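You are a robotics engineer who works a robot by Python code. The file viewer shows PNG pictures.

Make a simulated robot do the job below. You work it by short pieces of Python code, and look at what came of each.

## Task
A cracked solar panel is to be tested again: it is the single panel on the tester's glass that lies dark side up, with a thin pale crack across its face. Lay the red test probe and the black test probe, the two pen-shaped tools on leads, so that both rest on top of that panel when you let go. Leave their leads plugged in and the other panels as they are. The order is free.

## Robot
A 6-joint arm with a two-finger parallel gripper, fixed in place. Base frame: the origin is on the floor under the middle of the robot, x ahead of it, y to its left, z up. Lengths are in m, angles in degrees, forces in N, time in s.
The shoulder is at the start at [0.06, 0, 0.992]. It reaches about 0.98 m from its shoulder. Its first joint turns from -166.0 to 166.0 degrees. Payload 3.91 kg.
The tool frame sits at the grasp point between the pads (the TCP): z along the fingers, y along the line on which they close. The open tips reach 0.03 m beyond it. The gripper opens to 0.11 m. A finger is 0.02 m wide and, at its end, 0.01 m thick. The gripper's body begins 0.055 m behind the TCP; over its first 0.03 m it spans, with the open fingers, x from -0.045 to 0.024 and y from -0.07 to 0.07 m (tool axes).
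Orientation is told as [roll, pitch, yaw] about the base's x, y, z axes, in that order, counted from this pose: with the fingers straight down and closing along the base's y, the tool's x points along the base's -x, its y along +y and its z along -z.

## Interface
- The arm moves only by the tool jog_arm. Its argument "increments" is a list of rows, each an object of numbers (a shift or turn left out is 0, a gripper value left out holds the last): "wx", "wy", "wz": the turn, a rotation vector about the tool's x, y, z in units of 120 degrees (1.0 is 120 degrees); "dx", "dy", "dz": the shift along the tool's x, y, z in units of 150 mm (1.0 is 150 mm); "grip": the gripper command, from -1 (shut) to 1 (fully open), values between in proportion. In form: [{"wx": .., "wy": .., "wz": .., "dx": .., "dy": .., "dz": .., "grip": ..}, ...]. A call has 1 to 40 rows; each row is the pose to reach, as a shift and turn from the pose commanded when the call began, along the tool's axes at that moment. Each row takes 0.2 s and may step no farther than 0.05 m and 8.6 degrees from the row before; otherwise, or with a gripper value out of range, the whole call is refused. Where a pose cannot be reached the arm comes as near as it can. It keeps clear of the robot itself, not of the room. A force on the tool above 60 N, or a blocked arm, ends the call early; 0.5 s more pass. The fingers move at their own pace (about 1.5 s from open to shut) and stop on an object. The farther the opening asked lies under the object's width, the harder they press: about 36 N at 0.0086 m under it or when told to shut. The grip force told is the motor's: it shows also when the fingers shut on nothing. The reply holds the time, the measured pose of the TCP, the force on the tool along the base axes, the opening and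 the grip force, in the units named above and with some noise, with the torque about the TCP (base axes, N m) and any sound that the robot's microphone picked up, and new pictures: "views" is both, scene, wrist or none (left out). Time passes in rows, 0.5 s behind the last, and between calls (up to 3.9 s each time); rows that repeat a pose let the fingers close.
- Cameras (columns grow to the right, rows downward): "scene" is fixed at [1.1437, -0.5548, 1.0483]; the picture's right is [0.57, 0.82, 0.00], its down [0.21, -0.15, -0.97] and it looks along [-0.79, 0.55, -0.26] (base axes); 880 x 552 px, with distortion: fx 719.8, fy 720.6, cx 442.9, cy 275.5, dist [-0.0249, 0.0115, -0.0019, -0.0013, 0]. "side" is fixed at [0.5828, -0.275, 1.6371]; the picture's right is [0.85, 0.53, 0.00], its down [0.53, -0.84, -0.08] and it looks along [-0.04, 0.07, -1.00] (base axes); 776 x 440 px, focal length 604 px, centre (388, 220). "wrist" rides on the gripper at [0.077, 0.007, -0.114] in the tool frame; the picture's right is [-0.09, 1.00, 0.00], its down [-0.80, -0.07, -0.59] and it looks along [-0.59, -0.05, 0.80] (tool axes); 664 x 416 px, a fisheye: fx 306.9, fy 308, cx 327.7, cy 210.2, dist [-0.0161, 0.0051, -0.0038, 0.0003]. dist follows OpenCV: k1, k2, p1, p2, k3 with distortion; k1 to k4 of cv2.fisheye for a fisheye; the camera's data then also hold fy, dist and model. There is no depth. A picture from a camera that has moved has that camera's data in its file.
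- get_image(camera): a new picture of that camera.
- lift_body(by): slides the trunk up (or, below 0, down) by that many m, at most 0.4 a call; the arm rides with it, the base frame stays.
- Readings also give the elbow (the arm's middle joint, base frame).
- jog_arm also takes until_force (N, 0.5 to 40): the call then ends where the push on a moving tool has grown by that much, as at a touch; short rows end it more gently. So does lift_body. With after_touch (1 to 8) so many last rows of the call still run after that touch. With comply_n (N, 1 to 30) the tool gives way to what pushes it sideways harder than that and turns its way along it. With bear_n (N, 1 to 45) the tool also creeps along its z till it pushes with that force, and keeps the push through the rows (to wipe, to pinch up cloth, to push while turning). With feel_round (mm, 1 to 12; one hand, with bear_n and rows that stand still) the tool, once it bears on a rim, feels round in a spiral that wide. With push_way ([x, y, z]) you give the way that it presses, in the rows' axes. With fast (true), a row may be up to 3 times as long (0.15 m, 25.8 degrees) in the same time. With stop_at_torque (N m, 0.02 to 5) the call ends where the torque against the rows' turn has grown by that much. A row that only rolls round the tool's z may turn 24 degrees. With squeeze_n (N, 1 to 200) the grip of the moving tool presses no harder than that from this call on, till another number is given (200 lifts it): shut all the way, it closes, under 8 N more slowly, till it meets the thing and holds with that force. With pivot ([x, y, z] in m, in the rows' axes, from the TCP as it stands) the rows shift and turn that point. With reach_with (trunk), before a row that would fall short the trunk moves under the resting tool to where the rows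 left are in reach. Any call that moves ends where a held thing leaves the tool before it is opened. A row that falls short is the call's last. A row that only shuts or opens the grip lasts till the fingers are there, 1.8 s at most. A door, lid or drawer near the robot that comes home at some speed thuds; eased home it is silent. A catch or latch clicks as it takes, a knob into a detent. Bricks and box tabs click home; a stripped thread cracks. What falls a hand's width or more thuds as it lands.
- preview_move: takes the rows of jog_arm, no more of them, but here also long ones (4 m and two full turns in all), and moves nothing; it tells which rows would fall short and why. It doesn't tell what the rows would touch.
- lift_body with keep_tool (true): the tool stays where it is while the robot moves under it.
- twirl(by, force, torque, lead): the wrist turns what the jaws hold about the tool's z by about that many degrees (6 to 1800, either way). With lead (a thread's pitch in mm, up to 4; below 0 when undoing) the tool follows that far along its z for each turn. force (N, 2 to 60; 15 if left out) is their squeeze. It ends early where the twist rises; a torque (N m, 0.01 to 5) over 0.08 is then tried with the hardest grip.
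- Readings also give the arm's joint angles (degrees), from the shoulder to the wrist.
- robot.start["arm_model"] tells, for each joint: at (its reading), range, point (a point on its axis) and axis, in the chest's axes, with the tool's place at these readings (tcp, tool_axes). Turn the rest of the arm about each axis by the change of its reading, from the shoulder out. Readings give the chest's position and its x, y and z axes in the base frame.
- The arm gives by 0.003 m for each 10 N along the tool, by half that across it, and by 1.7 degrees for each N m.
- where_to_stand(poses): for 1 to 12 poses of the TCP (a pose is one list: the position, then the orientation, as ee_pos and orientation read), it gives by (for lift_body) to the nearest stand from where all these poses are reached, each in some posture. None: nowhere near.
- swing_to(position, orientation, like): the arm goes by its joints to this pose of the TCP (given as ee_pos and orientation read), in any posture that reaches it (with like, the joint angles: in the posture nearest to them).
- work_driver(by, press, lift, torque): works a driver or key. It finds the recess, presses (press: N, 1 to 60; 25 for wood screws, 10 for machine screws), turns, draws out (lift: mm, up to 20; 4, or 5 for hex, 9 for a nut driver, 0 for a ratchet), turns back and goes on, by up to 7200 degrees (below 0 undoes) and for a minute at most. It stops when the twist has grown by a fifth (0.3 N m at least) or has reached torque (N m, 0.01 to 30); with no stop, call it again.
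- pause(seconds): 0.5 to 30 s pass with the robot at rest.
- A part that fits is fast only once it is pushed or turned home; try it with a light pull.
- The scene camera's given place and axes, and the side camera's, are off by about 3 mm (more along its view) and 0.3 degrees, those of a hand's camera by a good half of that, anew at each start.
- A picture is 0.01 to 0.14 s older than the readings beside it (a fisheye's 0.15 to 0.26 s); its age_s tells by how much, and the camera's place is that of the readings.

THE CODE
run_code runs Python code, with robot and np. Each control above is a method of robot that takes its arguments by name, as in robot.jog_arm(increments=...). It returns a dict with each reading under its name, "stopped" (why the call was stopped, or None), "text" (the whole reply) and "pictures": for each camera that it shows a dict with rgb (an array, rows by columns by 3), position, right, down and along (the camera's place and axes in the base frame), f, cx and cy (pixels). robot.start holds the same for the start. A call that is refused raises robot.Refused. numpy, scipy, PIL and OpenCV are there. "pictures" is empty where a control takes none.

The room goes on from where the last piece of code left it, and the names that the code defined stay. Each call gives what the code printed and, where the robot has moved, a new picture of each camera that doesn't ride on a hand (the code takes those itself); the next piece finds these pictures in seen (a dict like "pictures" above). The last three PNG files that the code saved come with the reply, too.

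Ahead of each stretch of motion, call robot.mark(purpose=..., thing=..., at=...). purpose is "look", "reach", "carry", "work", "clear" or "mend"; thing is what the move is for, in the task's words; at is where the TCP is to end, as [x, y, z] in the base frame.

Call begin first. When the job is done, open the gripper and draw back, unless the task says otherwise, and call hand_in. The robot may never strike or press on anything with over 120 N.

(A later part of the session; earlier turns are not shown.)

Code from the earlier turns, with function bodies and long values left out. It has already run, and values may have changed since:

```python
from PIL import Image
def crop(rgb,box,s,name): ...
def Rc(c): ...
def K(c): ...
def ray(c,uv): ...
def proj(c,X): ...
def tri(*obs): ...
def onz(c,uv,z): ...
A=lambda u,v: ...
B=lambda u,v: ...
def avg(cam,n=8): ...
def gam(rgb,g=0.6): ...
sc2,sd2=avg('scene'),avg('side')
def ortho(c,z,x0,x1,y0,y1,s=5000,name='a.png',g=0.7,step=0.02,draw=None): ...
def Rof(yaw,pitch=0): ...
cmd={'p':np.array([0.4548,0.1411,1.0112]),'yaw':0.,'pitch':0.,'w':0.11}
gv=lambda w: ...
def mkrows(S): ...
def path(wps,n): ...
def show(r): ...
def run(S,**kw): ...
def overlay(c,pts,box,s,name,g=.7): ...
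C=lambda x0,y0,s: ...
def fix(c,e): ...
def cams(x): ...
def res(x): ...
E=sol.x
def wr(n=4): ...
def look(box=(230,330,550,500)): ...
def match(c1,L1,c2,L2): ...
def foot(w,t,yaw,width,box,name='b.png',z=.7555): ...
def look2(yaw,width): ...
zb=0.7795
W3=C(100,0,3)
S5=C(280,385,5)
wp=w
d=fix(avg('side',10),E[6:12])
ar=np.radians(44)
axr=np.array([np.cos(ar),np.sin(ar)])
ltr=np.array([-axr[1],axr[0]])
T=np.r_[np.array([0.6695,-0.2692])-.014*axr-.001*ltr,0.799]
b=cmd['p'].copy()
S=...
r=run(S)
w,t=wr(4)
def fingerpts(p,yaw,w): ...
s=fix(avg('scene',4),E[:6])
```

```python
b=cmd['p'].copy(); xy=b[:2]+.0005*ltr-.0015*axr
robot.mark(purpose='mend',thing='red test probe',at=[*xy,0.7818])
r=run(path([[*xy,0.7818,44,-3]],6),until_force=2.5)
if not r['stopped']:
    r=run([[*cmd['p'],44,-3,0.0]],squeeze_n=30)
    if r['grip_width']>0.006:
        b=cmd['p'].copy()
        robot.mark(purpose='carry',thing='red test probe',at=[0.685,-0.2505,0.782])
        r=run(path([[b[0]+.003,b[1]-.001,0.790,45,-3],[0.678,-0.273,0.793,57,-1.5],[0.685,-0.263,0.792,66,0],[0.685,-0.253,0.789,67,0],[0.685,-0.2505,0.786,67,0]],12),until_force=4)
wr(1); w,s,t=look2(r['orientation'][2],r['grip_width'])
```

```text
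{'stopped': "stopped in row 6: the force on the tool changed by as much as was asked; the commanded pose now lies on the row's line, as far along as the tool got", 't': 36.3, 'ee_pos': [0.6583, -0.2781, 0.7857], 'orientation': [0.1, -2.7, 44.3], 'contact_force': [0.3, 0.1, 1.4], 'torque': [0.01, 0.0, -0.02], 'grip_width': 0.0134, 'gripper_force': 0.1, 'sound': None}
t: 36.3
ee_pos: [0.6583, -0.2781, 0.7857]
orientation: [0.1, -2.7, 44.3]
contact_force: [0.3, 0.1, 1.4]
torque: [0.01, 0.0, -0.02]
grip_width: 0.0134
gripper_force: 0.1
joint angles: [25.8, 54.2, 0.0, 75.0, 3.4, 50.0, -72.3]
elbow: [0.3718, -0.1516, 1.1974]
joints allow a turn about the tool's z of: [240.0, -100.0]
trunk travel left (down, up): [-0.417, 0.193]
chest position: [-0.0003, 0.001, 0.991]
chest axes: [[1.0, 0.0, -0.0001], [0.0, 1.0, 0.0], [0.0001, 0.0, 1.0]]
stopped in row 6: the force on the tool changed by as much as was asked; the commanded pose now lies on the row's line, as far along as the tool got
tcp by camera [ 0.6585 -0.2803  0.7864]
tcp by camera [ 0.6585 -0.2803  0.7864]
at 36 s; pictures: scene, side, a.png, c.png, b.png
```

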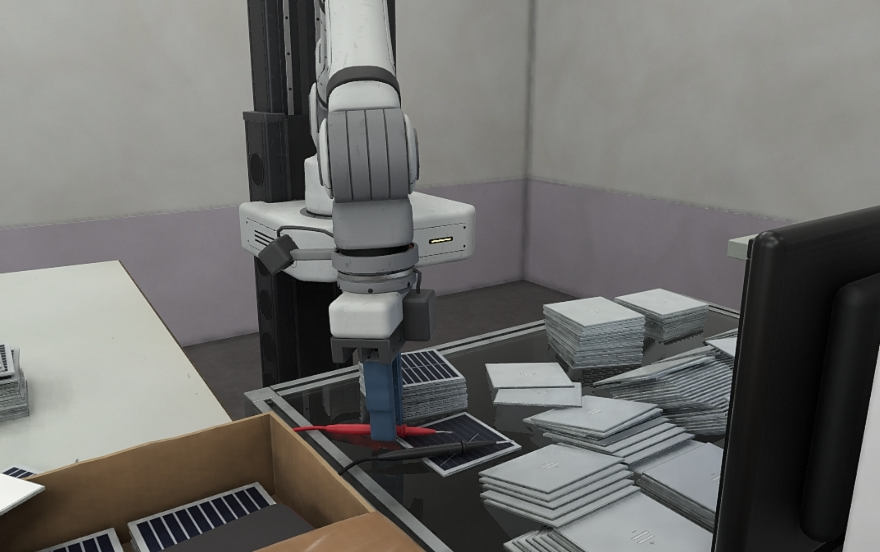

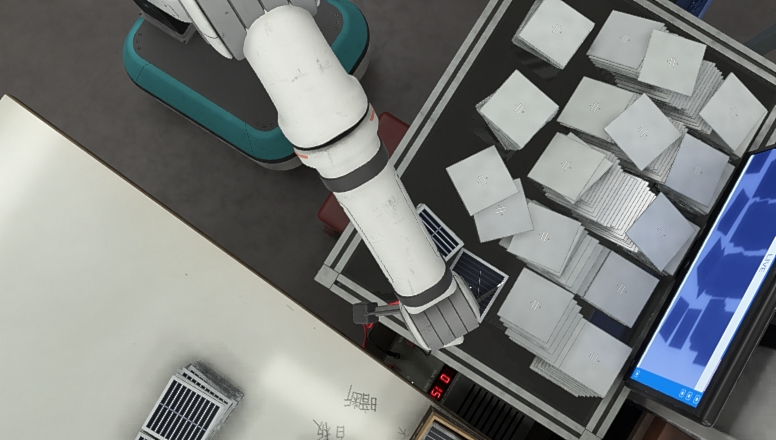

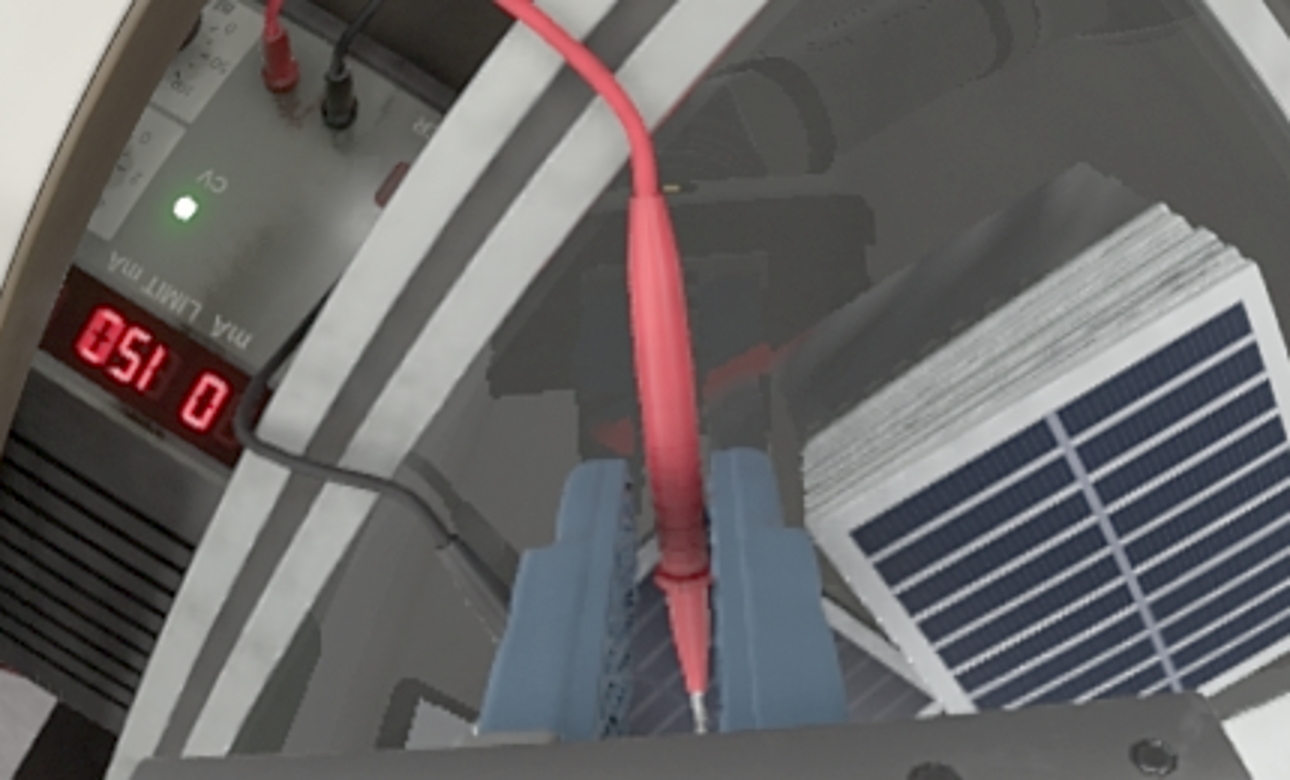

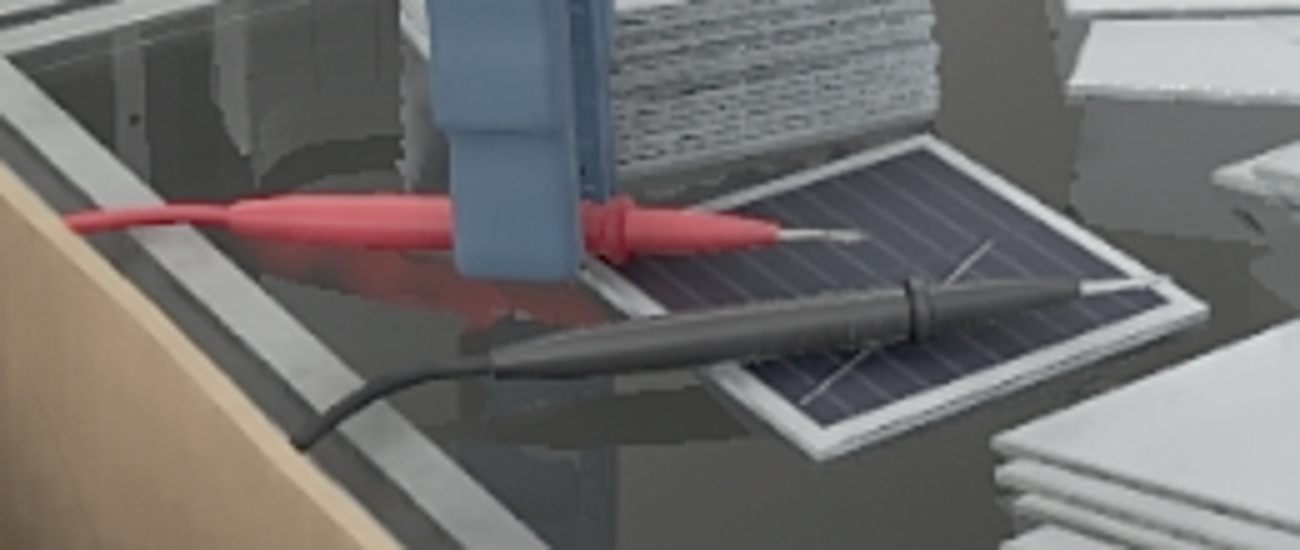

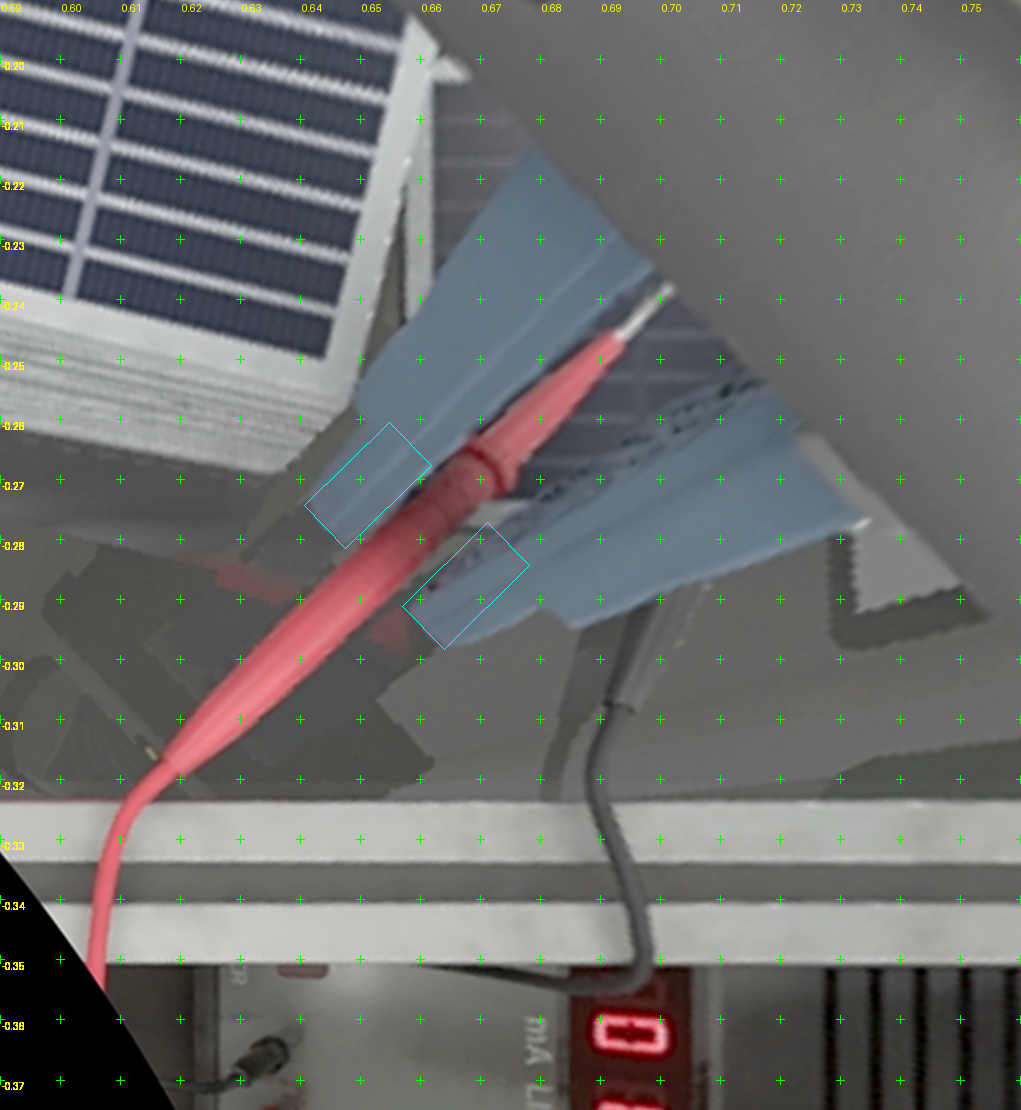

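```python
cmd.update(p=np.r_[xy,0.7853],yaw=44,pitch=-3)
xy2=xy-.003*ltr+.002*axr
robot.mark(purpose='mend',thing='red test probe',at=[*xy2,0.7818])
S=[[*(xy-.0005*ltr),0.7862,44,-3],[*(xy-.0023*ltr+.0015*axr),0.7862,44,-3],[*xy2,0.7855,44,-3],[*xy2,0.7838,44,-3],[*xy2,0.7825,44,-3],[*xy2,0.7818,44,-3]]
r=run(S,until_force=2.5)
if r['ee_pos'][2]<0.7842:
    if r['stopped']: cmd.update(p=np.r_[xy2,0.7818],yaw=44,pitch=-3)
    r=run([[*cmd['p'],44,-3,0.0]],squeeze_n=30)
    if r['grip_width']>0.006:
        b=cmd['p'].copy()
        robot.mark(purpose='carry',thing='red test probe',at=[0.685,-0.2505,0.782])
        r=run(path([[b[0]+.003,b[1]-.001,0.790,45,-3],[0.678,-0.273,0.793,57,-1.5],[0.685,-0.263,0.792,66,0],[0.685,-0.253,0.789,67,0],[0.685,-0.2505,0.786,67,0]],12),until_force=4)
wr(1); w,s,t=look2(r['orientation'][2],r['grip_width'])
```

```text
{'stopped': None, 't': 37.8, 'ee_pos': [0.6625, -0.28, 0.7824], 'orientation': [0.1, -2.7, 44.3], 'contact_force': [-0.5, 0.6, -0.5], 'torque': [-0.02, 0.0, 0.01], 'grip_width': 0.0134, 'gripper_force': 0.0, 'sound': None}
{'stopped': None, 't': 38.7, 'ee_pos': [0.6623, -0.2797, 0.7834], 'orientation': [0.0, -2.7, 44.1], 'contact_force': [0.2, -0.1, 0.3], 'torque': [-0.03, -0.02, 0.02], 'grip_width': 0.0076, 'gripper_force': 28.6, 'sound': None}
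{'stopped': None, 't': 41.7, 'ee_pos': [0.6855, -0.2489, 0.7876], 'orientation': [-0.1, 0.2, 66.9], 'contact_force': [0.1, -0.1, 0.3], 'torque': [-0.01, -0.01, 0.05], 'grip_width': 0.0076, 'gripper_force': 28.8, 'sound': None}
tcp by camera [ 0.6863 -0.2508  0.7885]
tcp by camera [ 0.6863 -0.2508  0.7885]
at 42 s; pictures: scene, side, a.png, c.png, b.png
```

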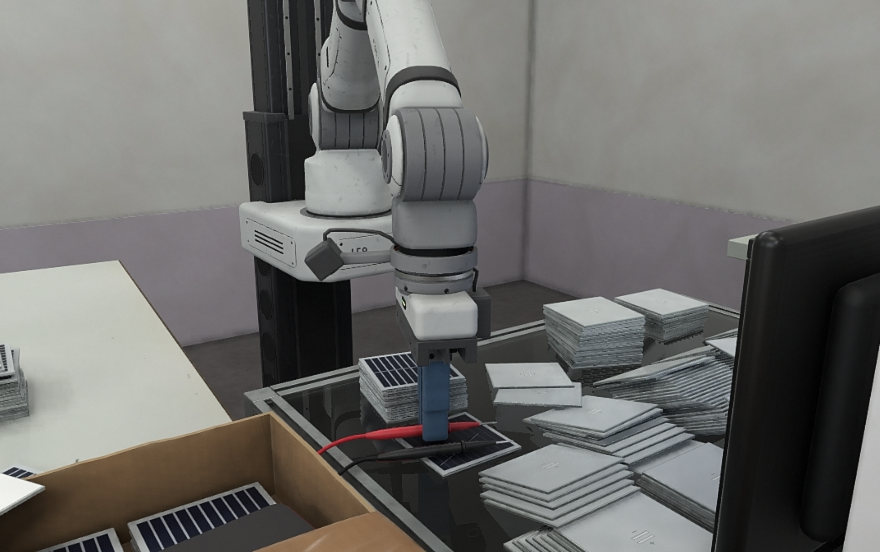

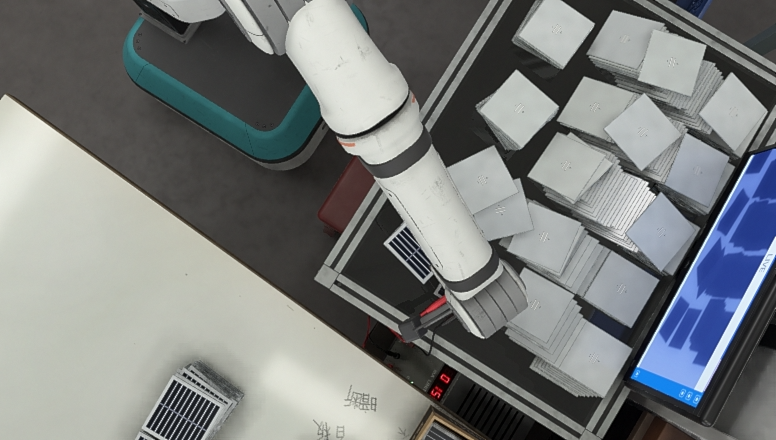

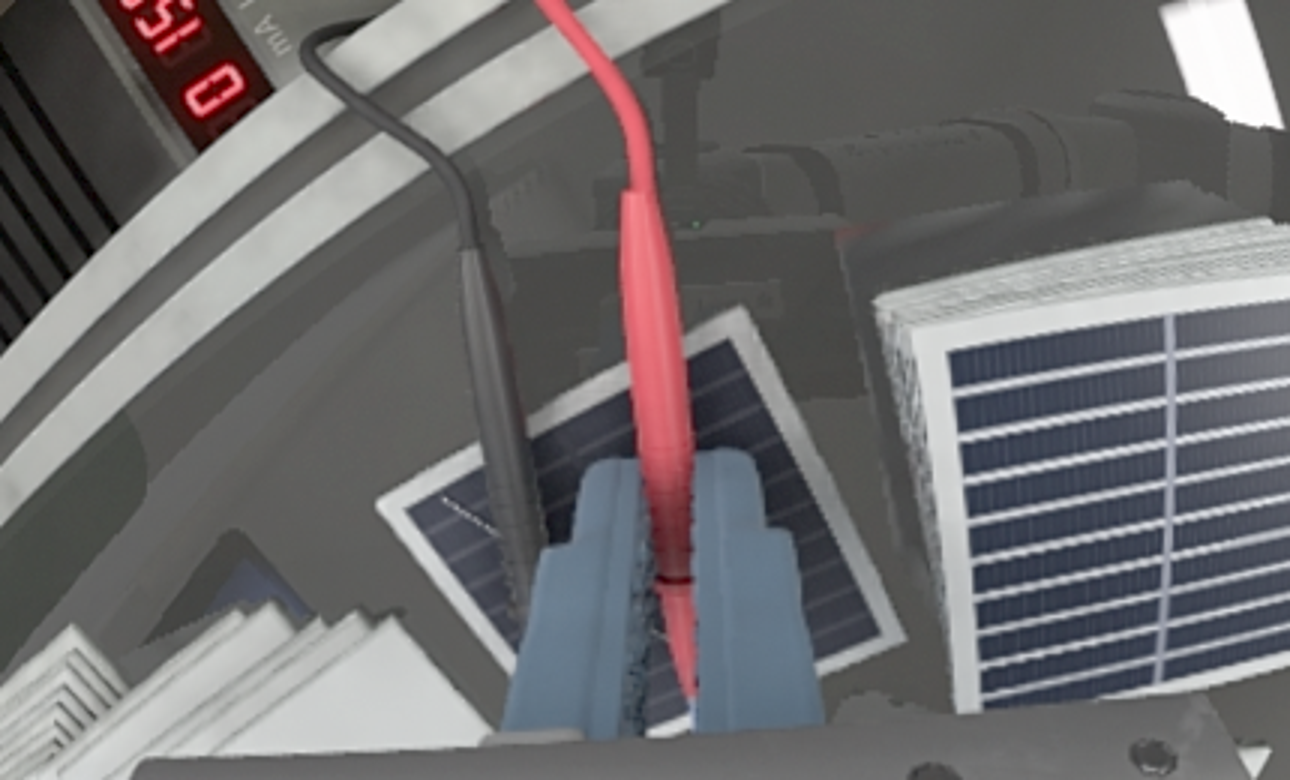

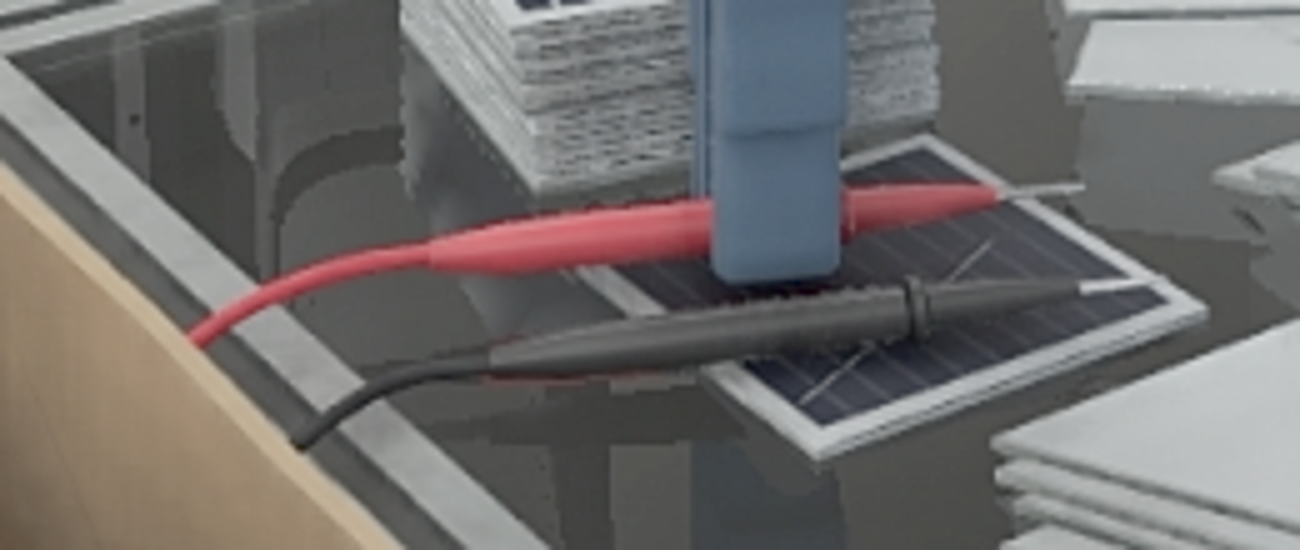

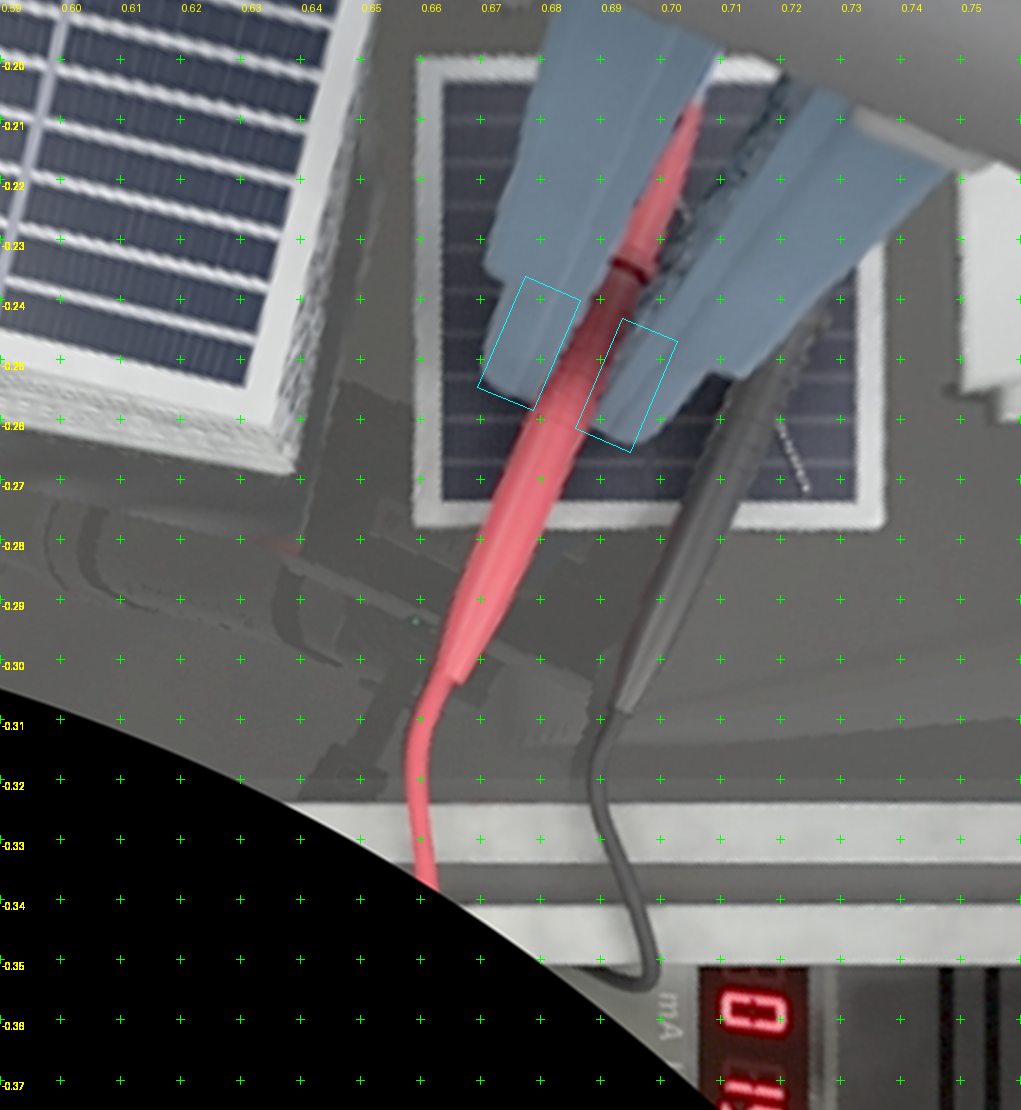

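```python
robot.mark(purpose='carry',thing='red test probe',at=[0.685,-0.2505,0.7815])
r=run([[0.685,-0.2505,z,y,0] for z,y in((0.7842,66.5),(0.7828,66),(0.7818,66),(0.781,66))],until_force=2)
robot.mark(purpose='clear',thing='red test probe',at=cmd['p'].tolist())
r=run([[*cmd['p'],cmd['yaw'],cmd['pitch'],0.016]])
wr(1); w,s,t=look2(r['orientation'][2],r['grip_width'])
```

```text
{'stopped': "stopped in row 4: the force on the tool changed by as much as was asked; the commanded pose now lies on the row's line, as far along as the tool got", 't': 43.2, 'ee_pos': [0.6855, -0.2498, 0.782], 'orientation': [-0.1, 0.3, 66.2], 'contact_force': [0.3, -0.8, 1.1], 'torque': [-0.03, -0.02, -0.01], 'grip_width': 0.0076, 'gripper_force': 28.7, 'sound': None}
t: 43.2
ee_pos: [0.6855, -0.2498, 0.782]
orientation: [-0.1, 0.3, 66.2]
contact_force: [0.3, -0.8, 1.1]
torque: [-0.03, -0.02, -0.01]
grip_width: 0.0076
gripper_force: 28.7
joint angles: [21.7, 56.5, 0.0, 70.6, -0.3, 52.8, -87.6]
elbow: [0.3863, -0.1326, 1.18]
joints allow a turn about the tool's z of: [260.0, -80.0]
trunk travel left (down, up): [-0.417, 0.193]
chest position: [-0.0002, 0.001, 0.991]
chest axes: [[1.0, 0.0, -0.0001], [0.0, 1.0, 0.0], [0.0001, 0.0, 1.0]]
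stopped in row 4: the force on the tool changed by as much as was asked; the commanded pose now lies on the row's line, as far along as the tool got
{'stopped': None, 't': 43.7, 'ee_pos': [0.6857, -0.2498, 0.7816], 'orientation': [-0.1, 0.3, 66.2], 'contact_force': [-0.3, 0.2, -0.5], 'torque': [0.0, 0.01, 0.0], 'grip_width': 0.0159, 'gripper_force': 0.1, 'sound': None}
tcp by camera [ 0.6845 -0.2498  0.7837]
tcp by camera [ 0.6845 -0.2498  0.7837]
at 44 s; pictures: scene, side, a.png, c.png, b.png
```

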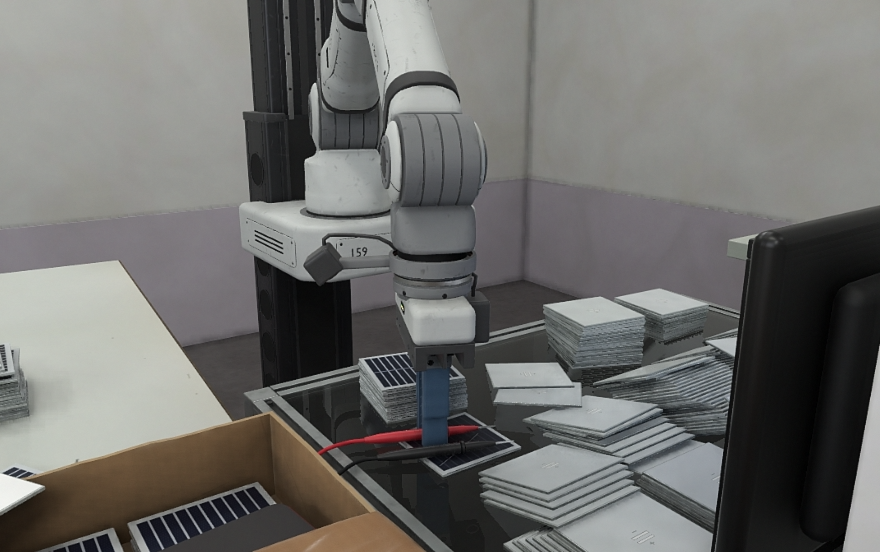

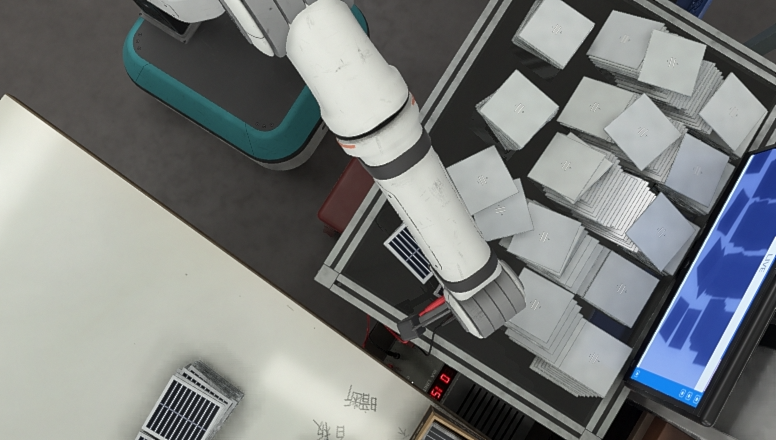

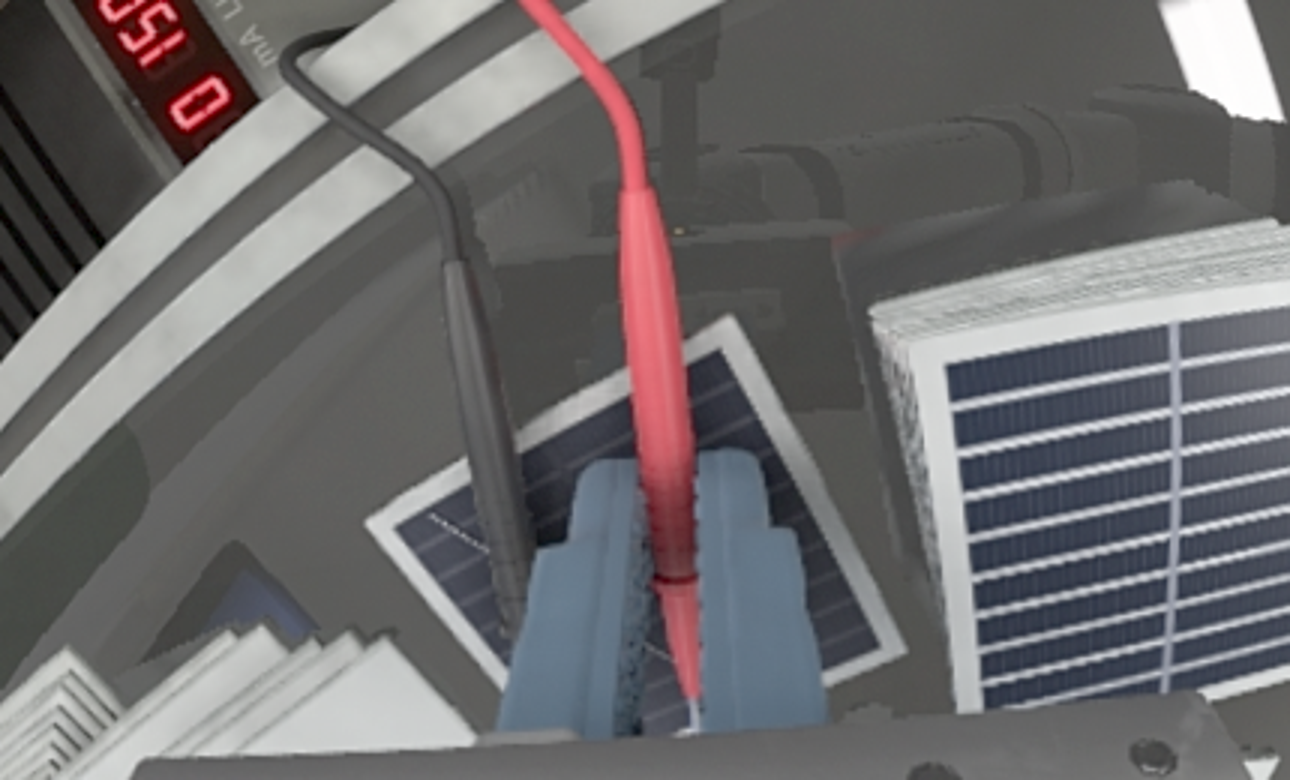

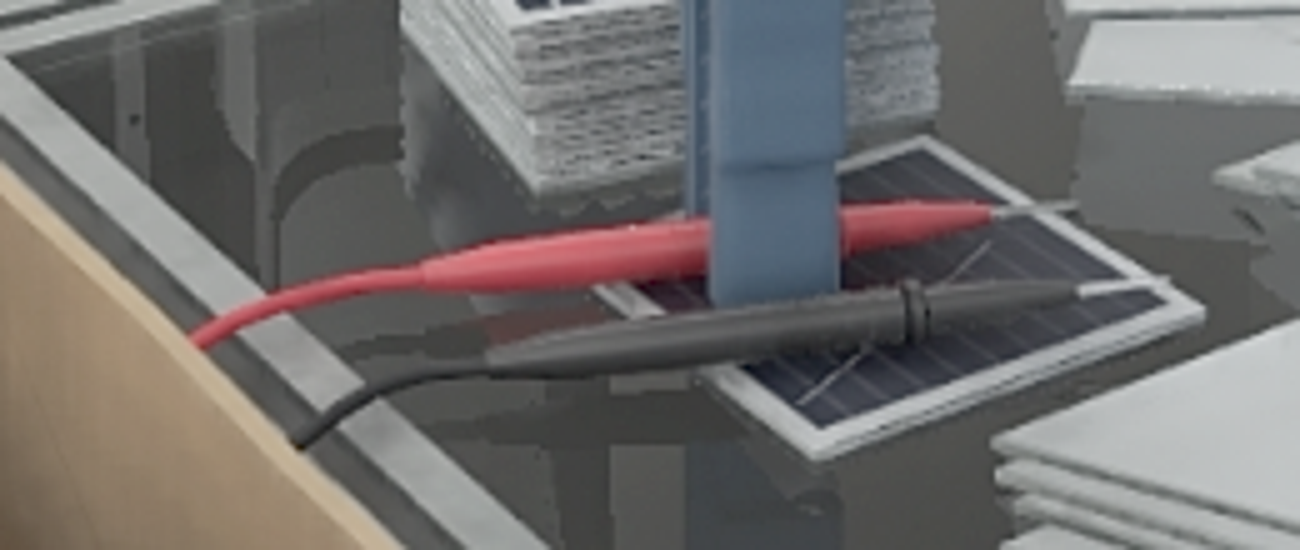

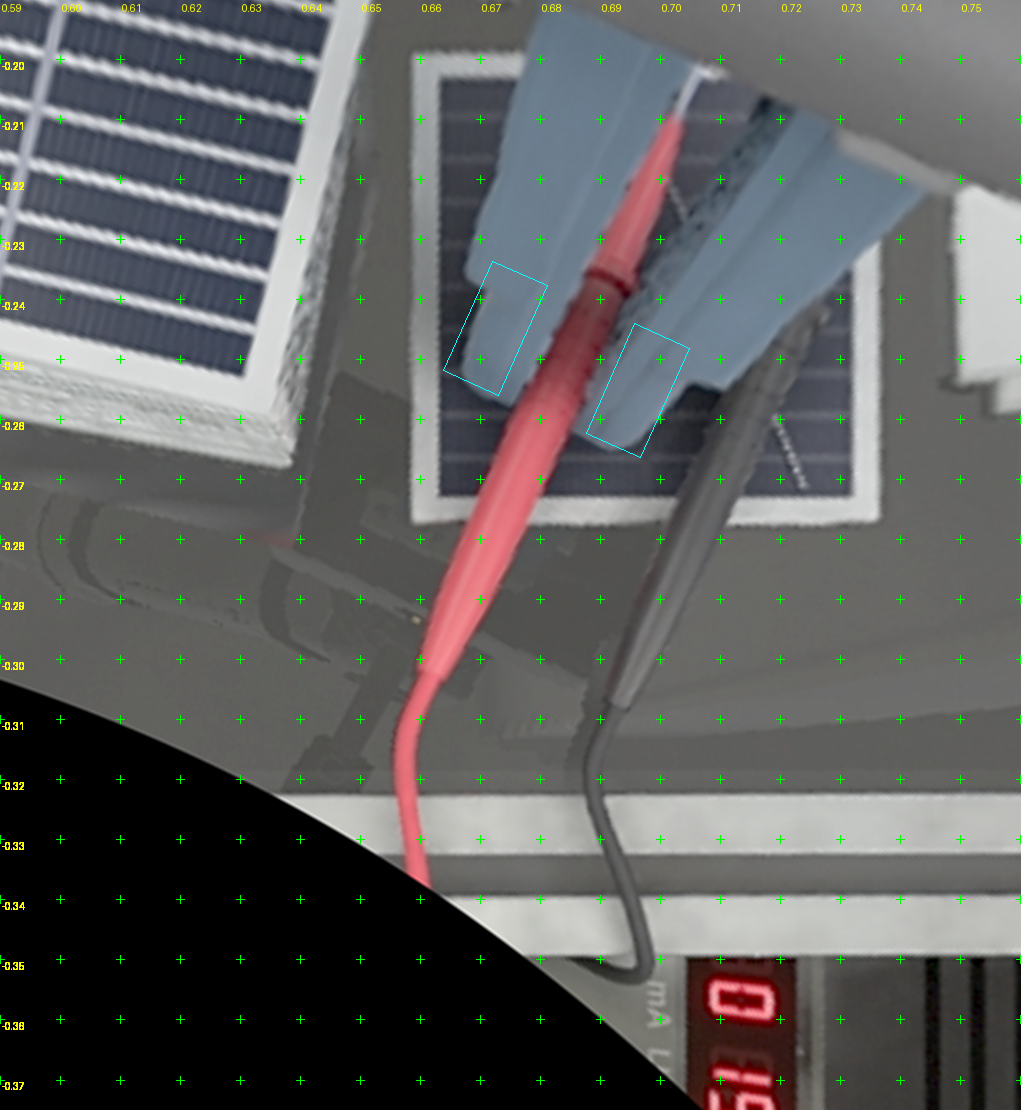

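```python
wr(1); w,s,t=look2(r['orientation'][2],r['grip_width'])
```

```text
tcp by camera [ 0.6845 -0.2498  0.7837]
tcp by camera [ 0.6845 -0.2498  0.7837]
at 44 s; pictures: a.png, c.png, b.png
```

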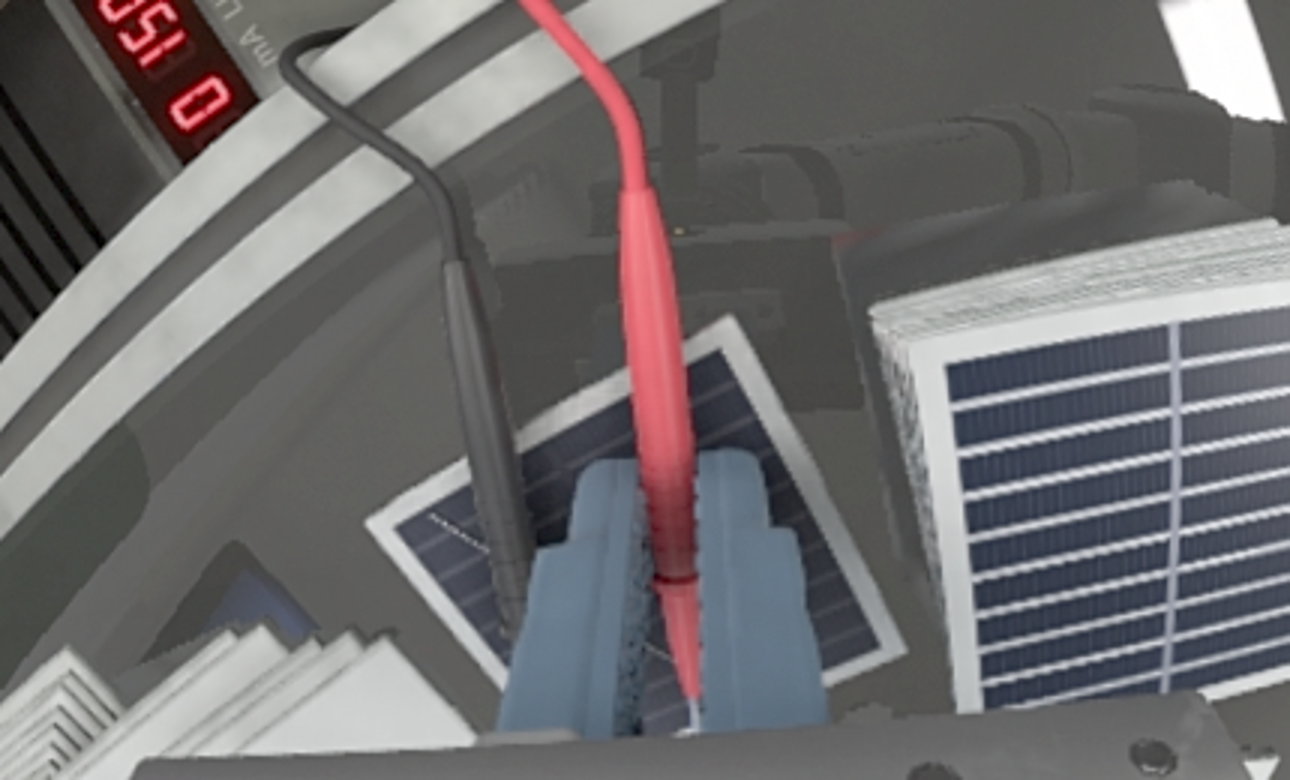

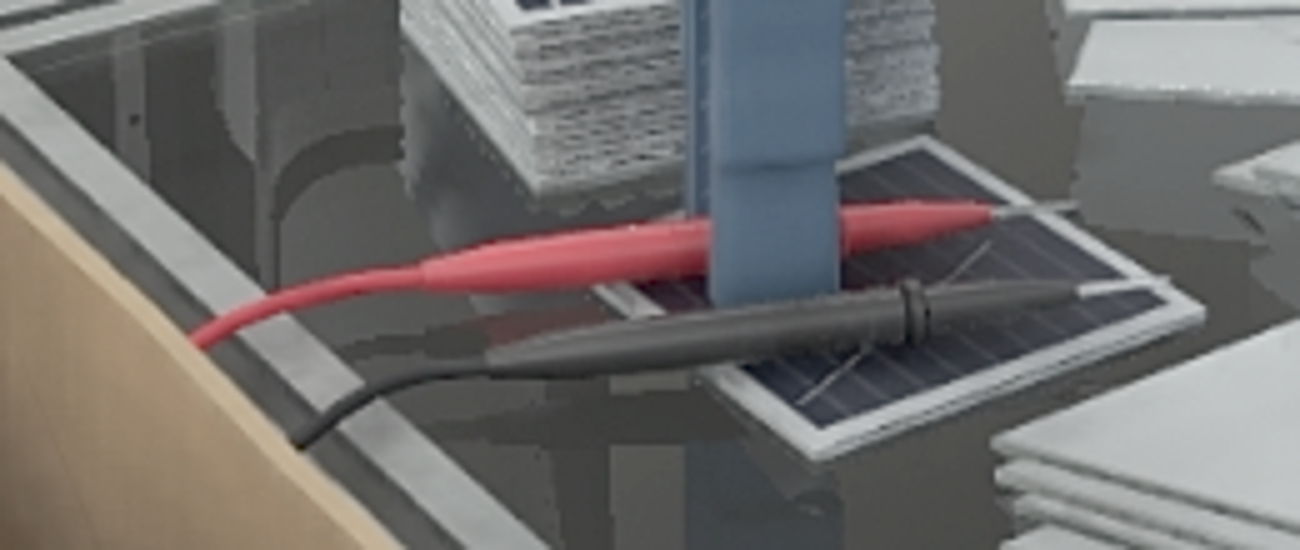

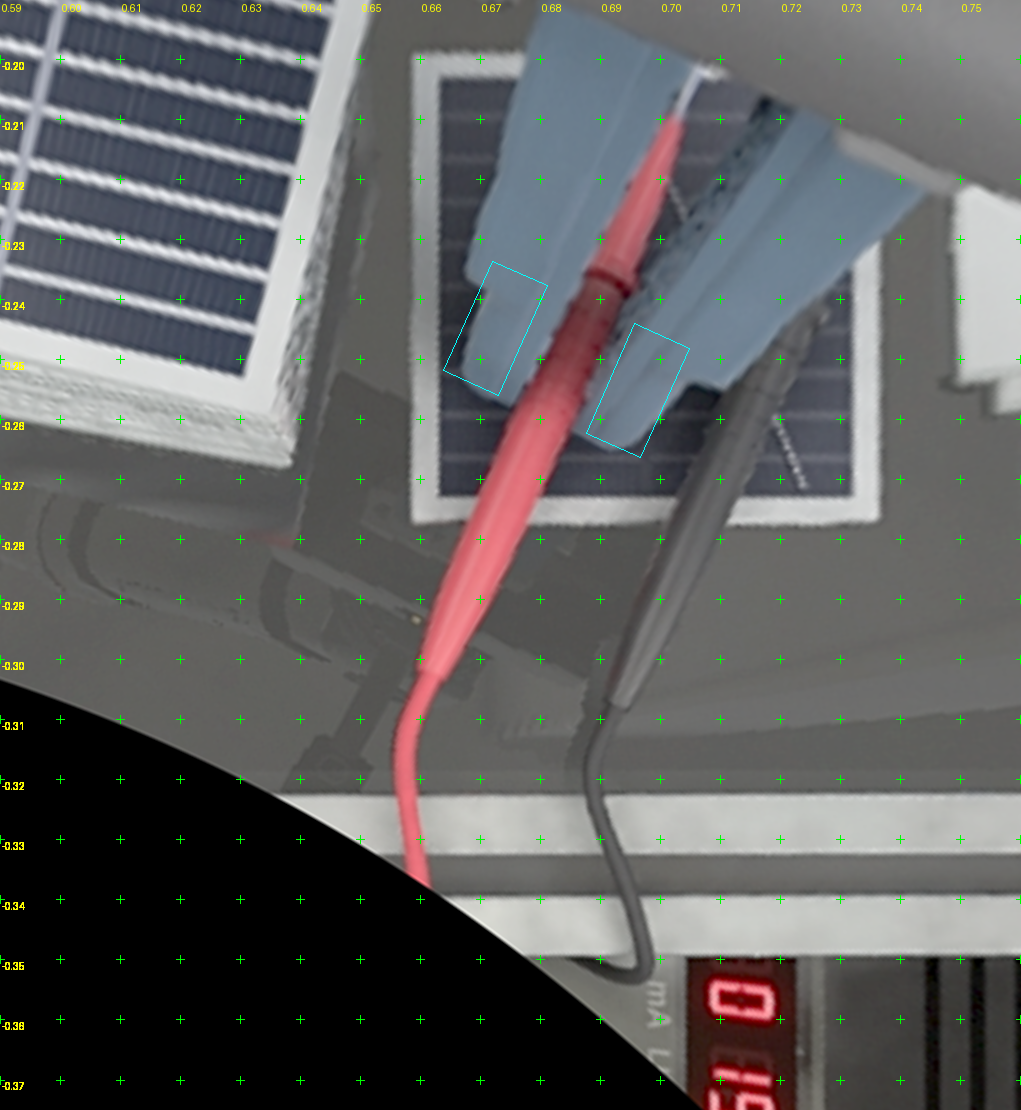

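```python
b=cmd['p'].copy()
robot.mark(purpose='clear',thing='red test probe',at=[0.64,-0.13,0.92])
S=path([[b[0],b[1],0.805,66],[b[0]-.003,b[1]+.008,0.845,66],[0.64,-0.13,0.92,60]],13)
S=[q+[0.016 if q[2]<0.83 else 0.11] for q in S]
r=run(S)
```

```text
{'stopped': None, 't': 46.7, 'ee_pos': [0.6419, -0.1299, 0.9215], 'orientation': [0.2, 0.0, 60.1], 'contact_force': [-0.1, -0.2, 0.3], 'torque': [0.01, -0.04, 0.0], 'grip_width': 0.11, 'gripper_force': 0.1, 'sound': None}
at 47 s; pictures: scene, side
```

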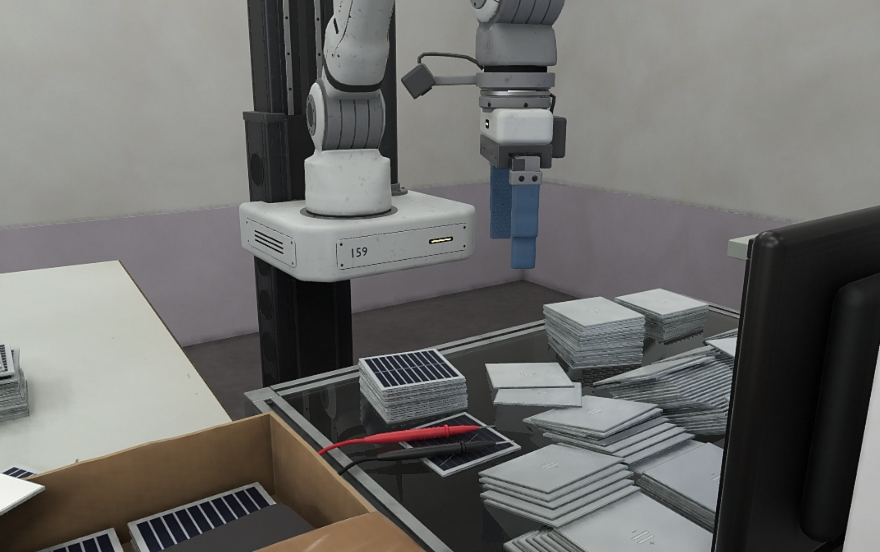

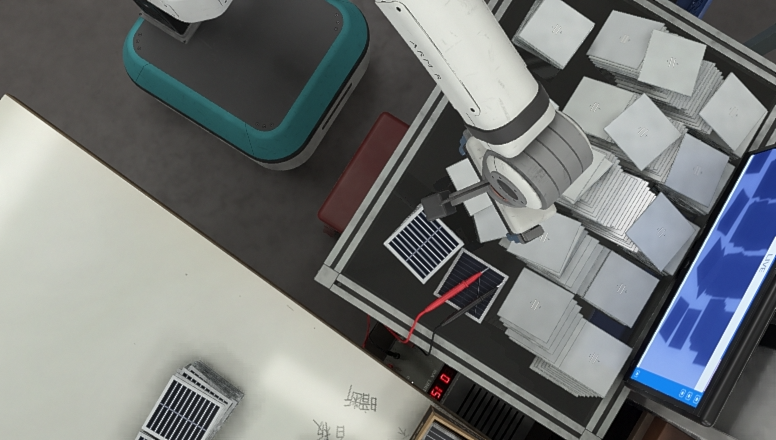

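```python
d=fix(avg('side',10),E[6:12]); s=fix(avg('scene',8),E[:6])
ortho(d,.757,0.56,0.78,-0.41,-0.17,s=5000,name='a.png',g=.6,step=.01)
crop(gam(s['rgb'],.6),(310,400,530,490),6,'b.png')
df=[np.clip(np.abs(a['rgb'].astype(int)-b_['rgb'])*3,0,255).astype(np.uint8) for a,b_ in((s,sc2),(d,sd2))]
Image.fromarray(np.vstack([df[0],np.pad(df[1],((0,0),(0,104),(0,0)))])).save('c.png')
```

```text
at 47 s; pictures: a.png, b.png, c.png
```

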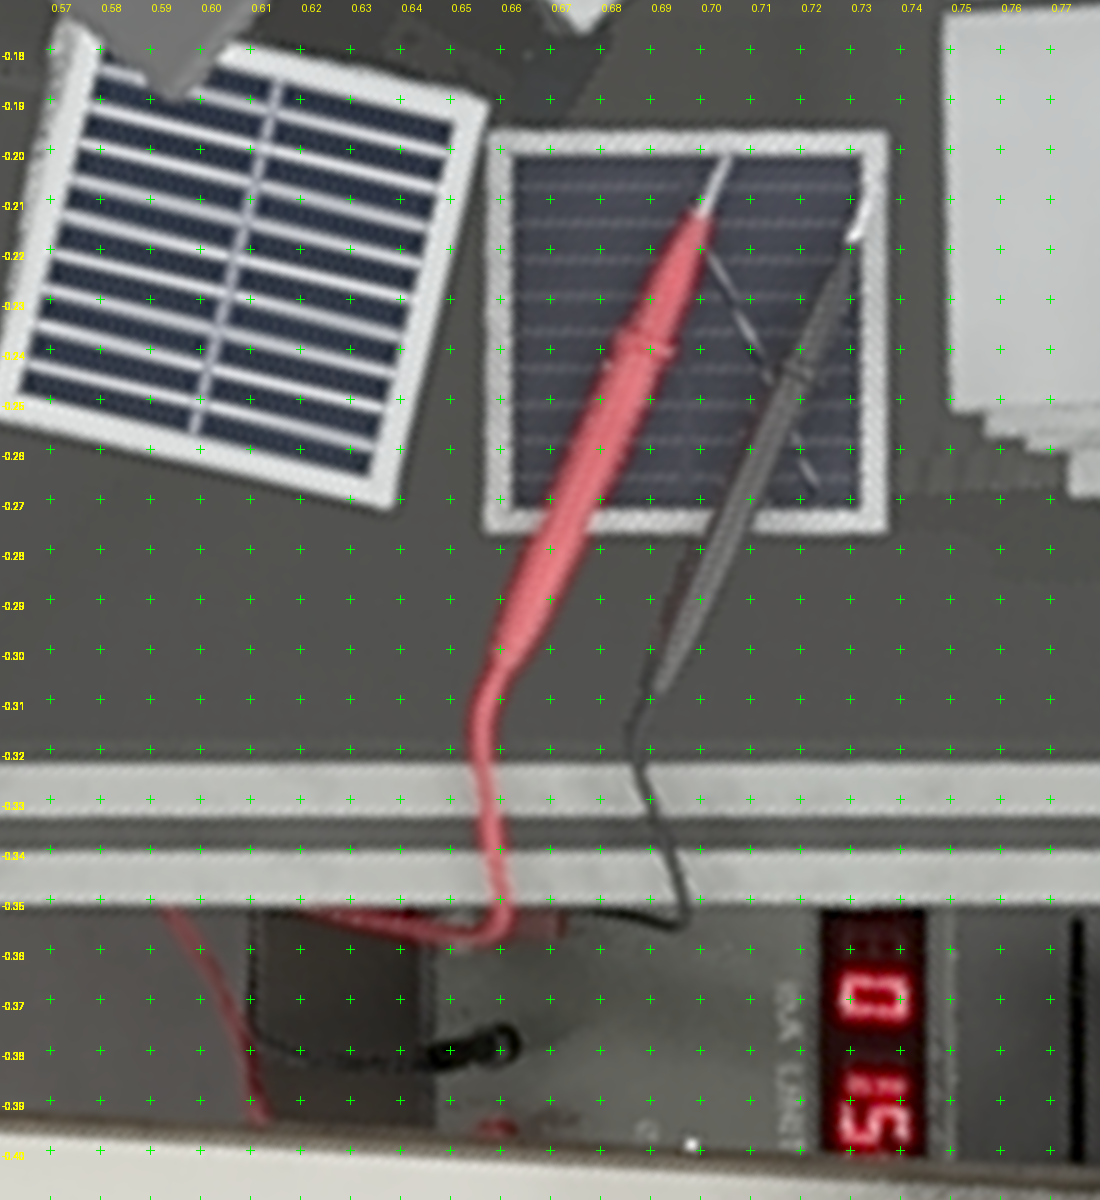

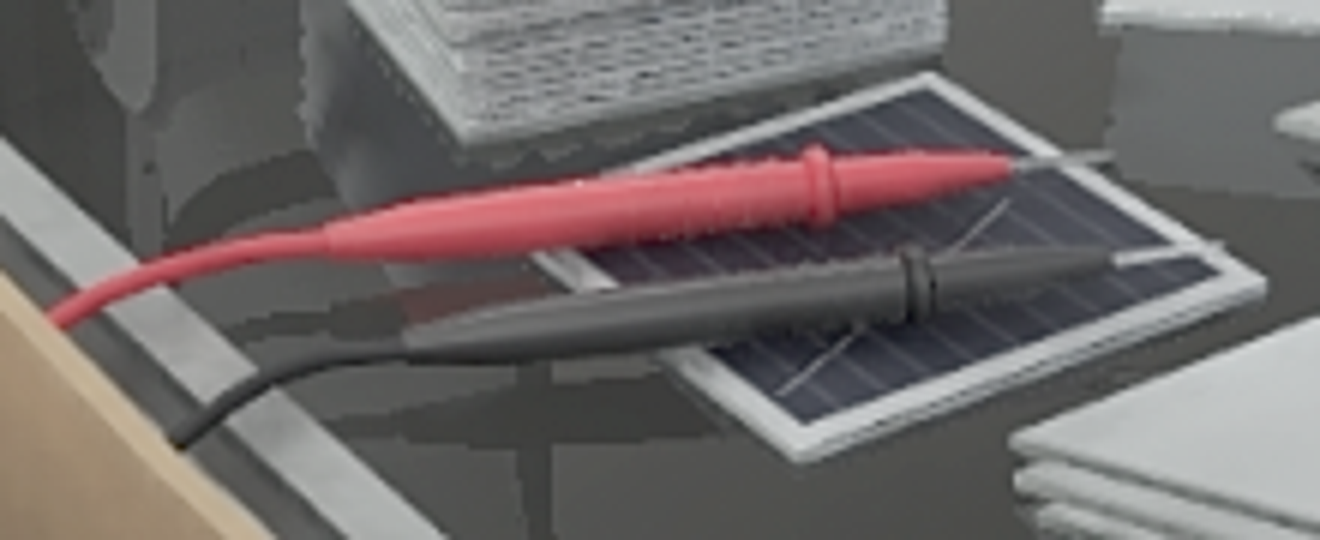

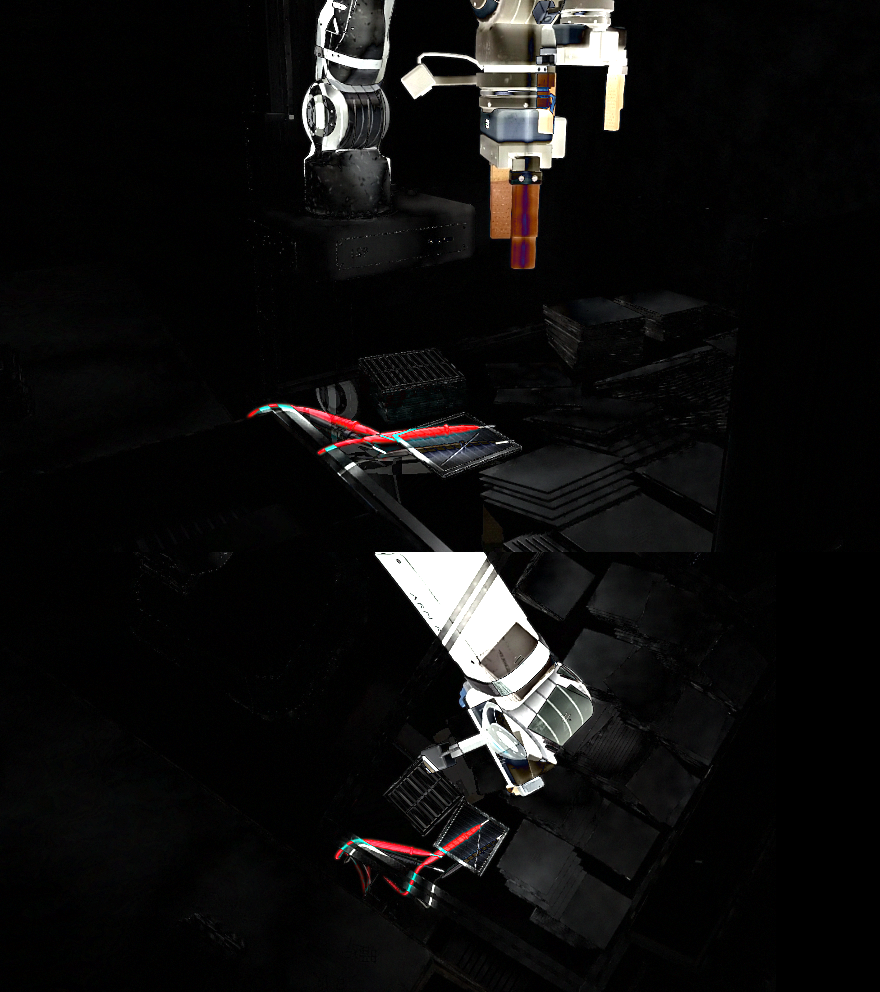

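Request:
hand_in()

```text
Handed in.
```

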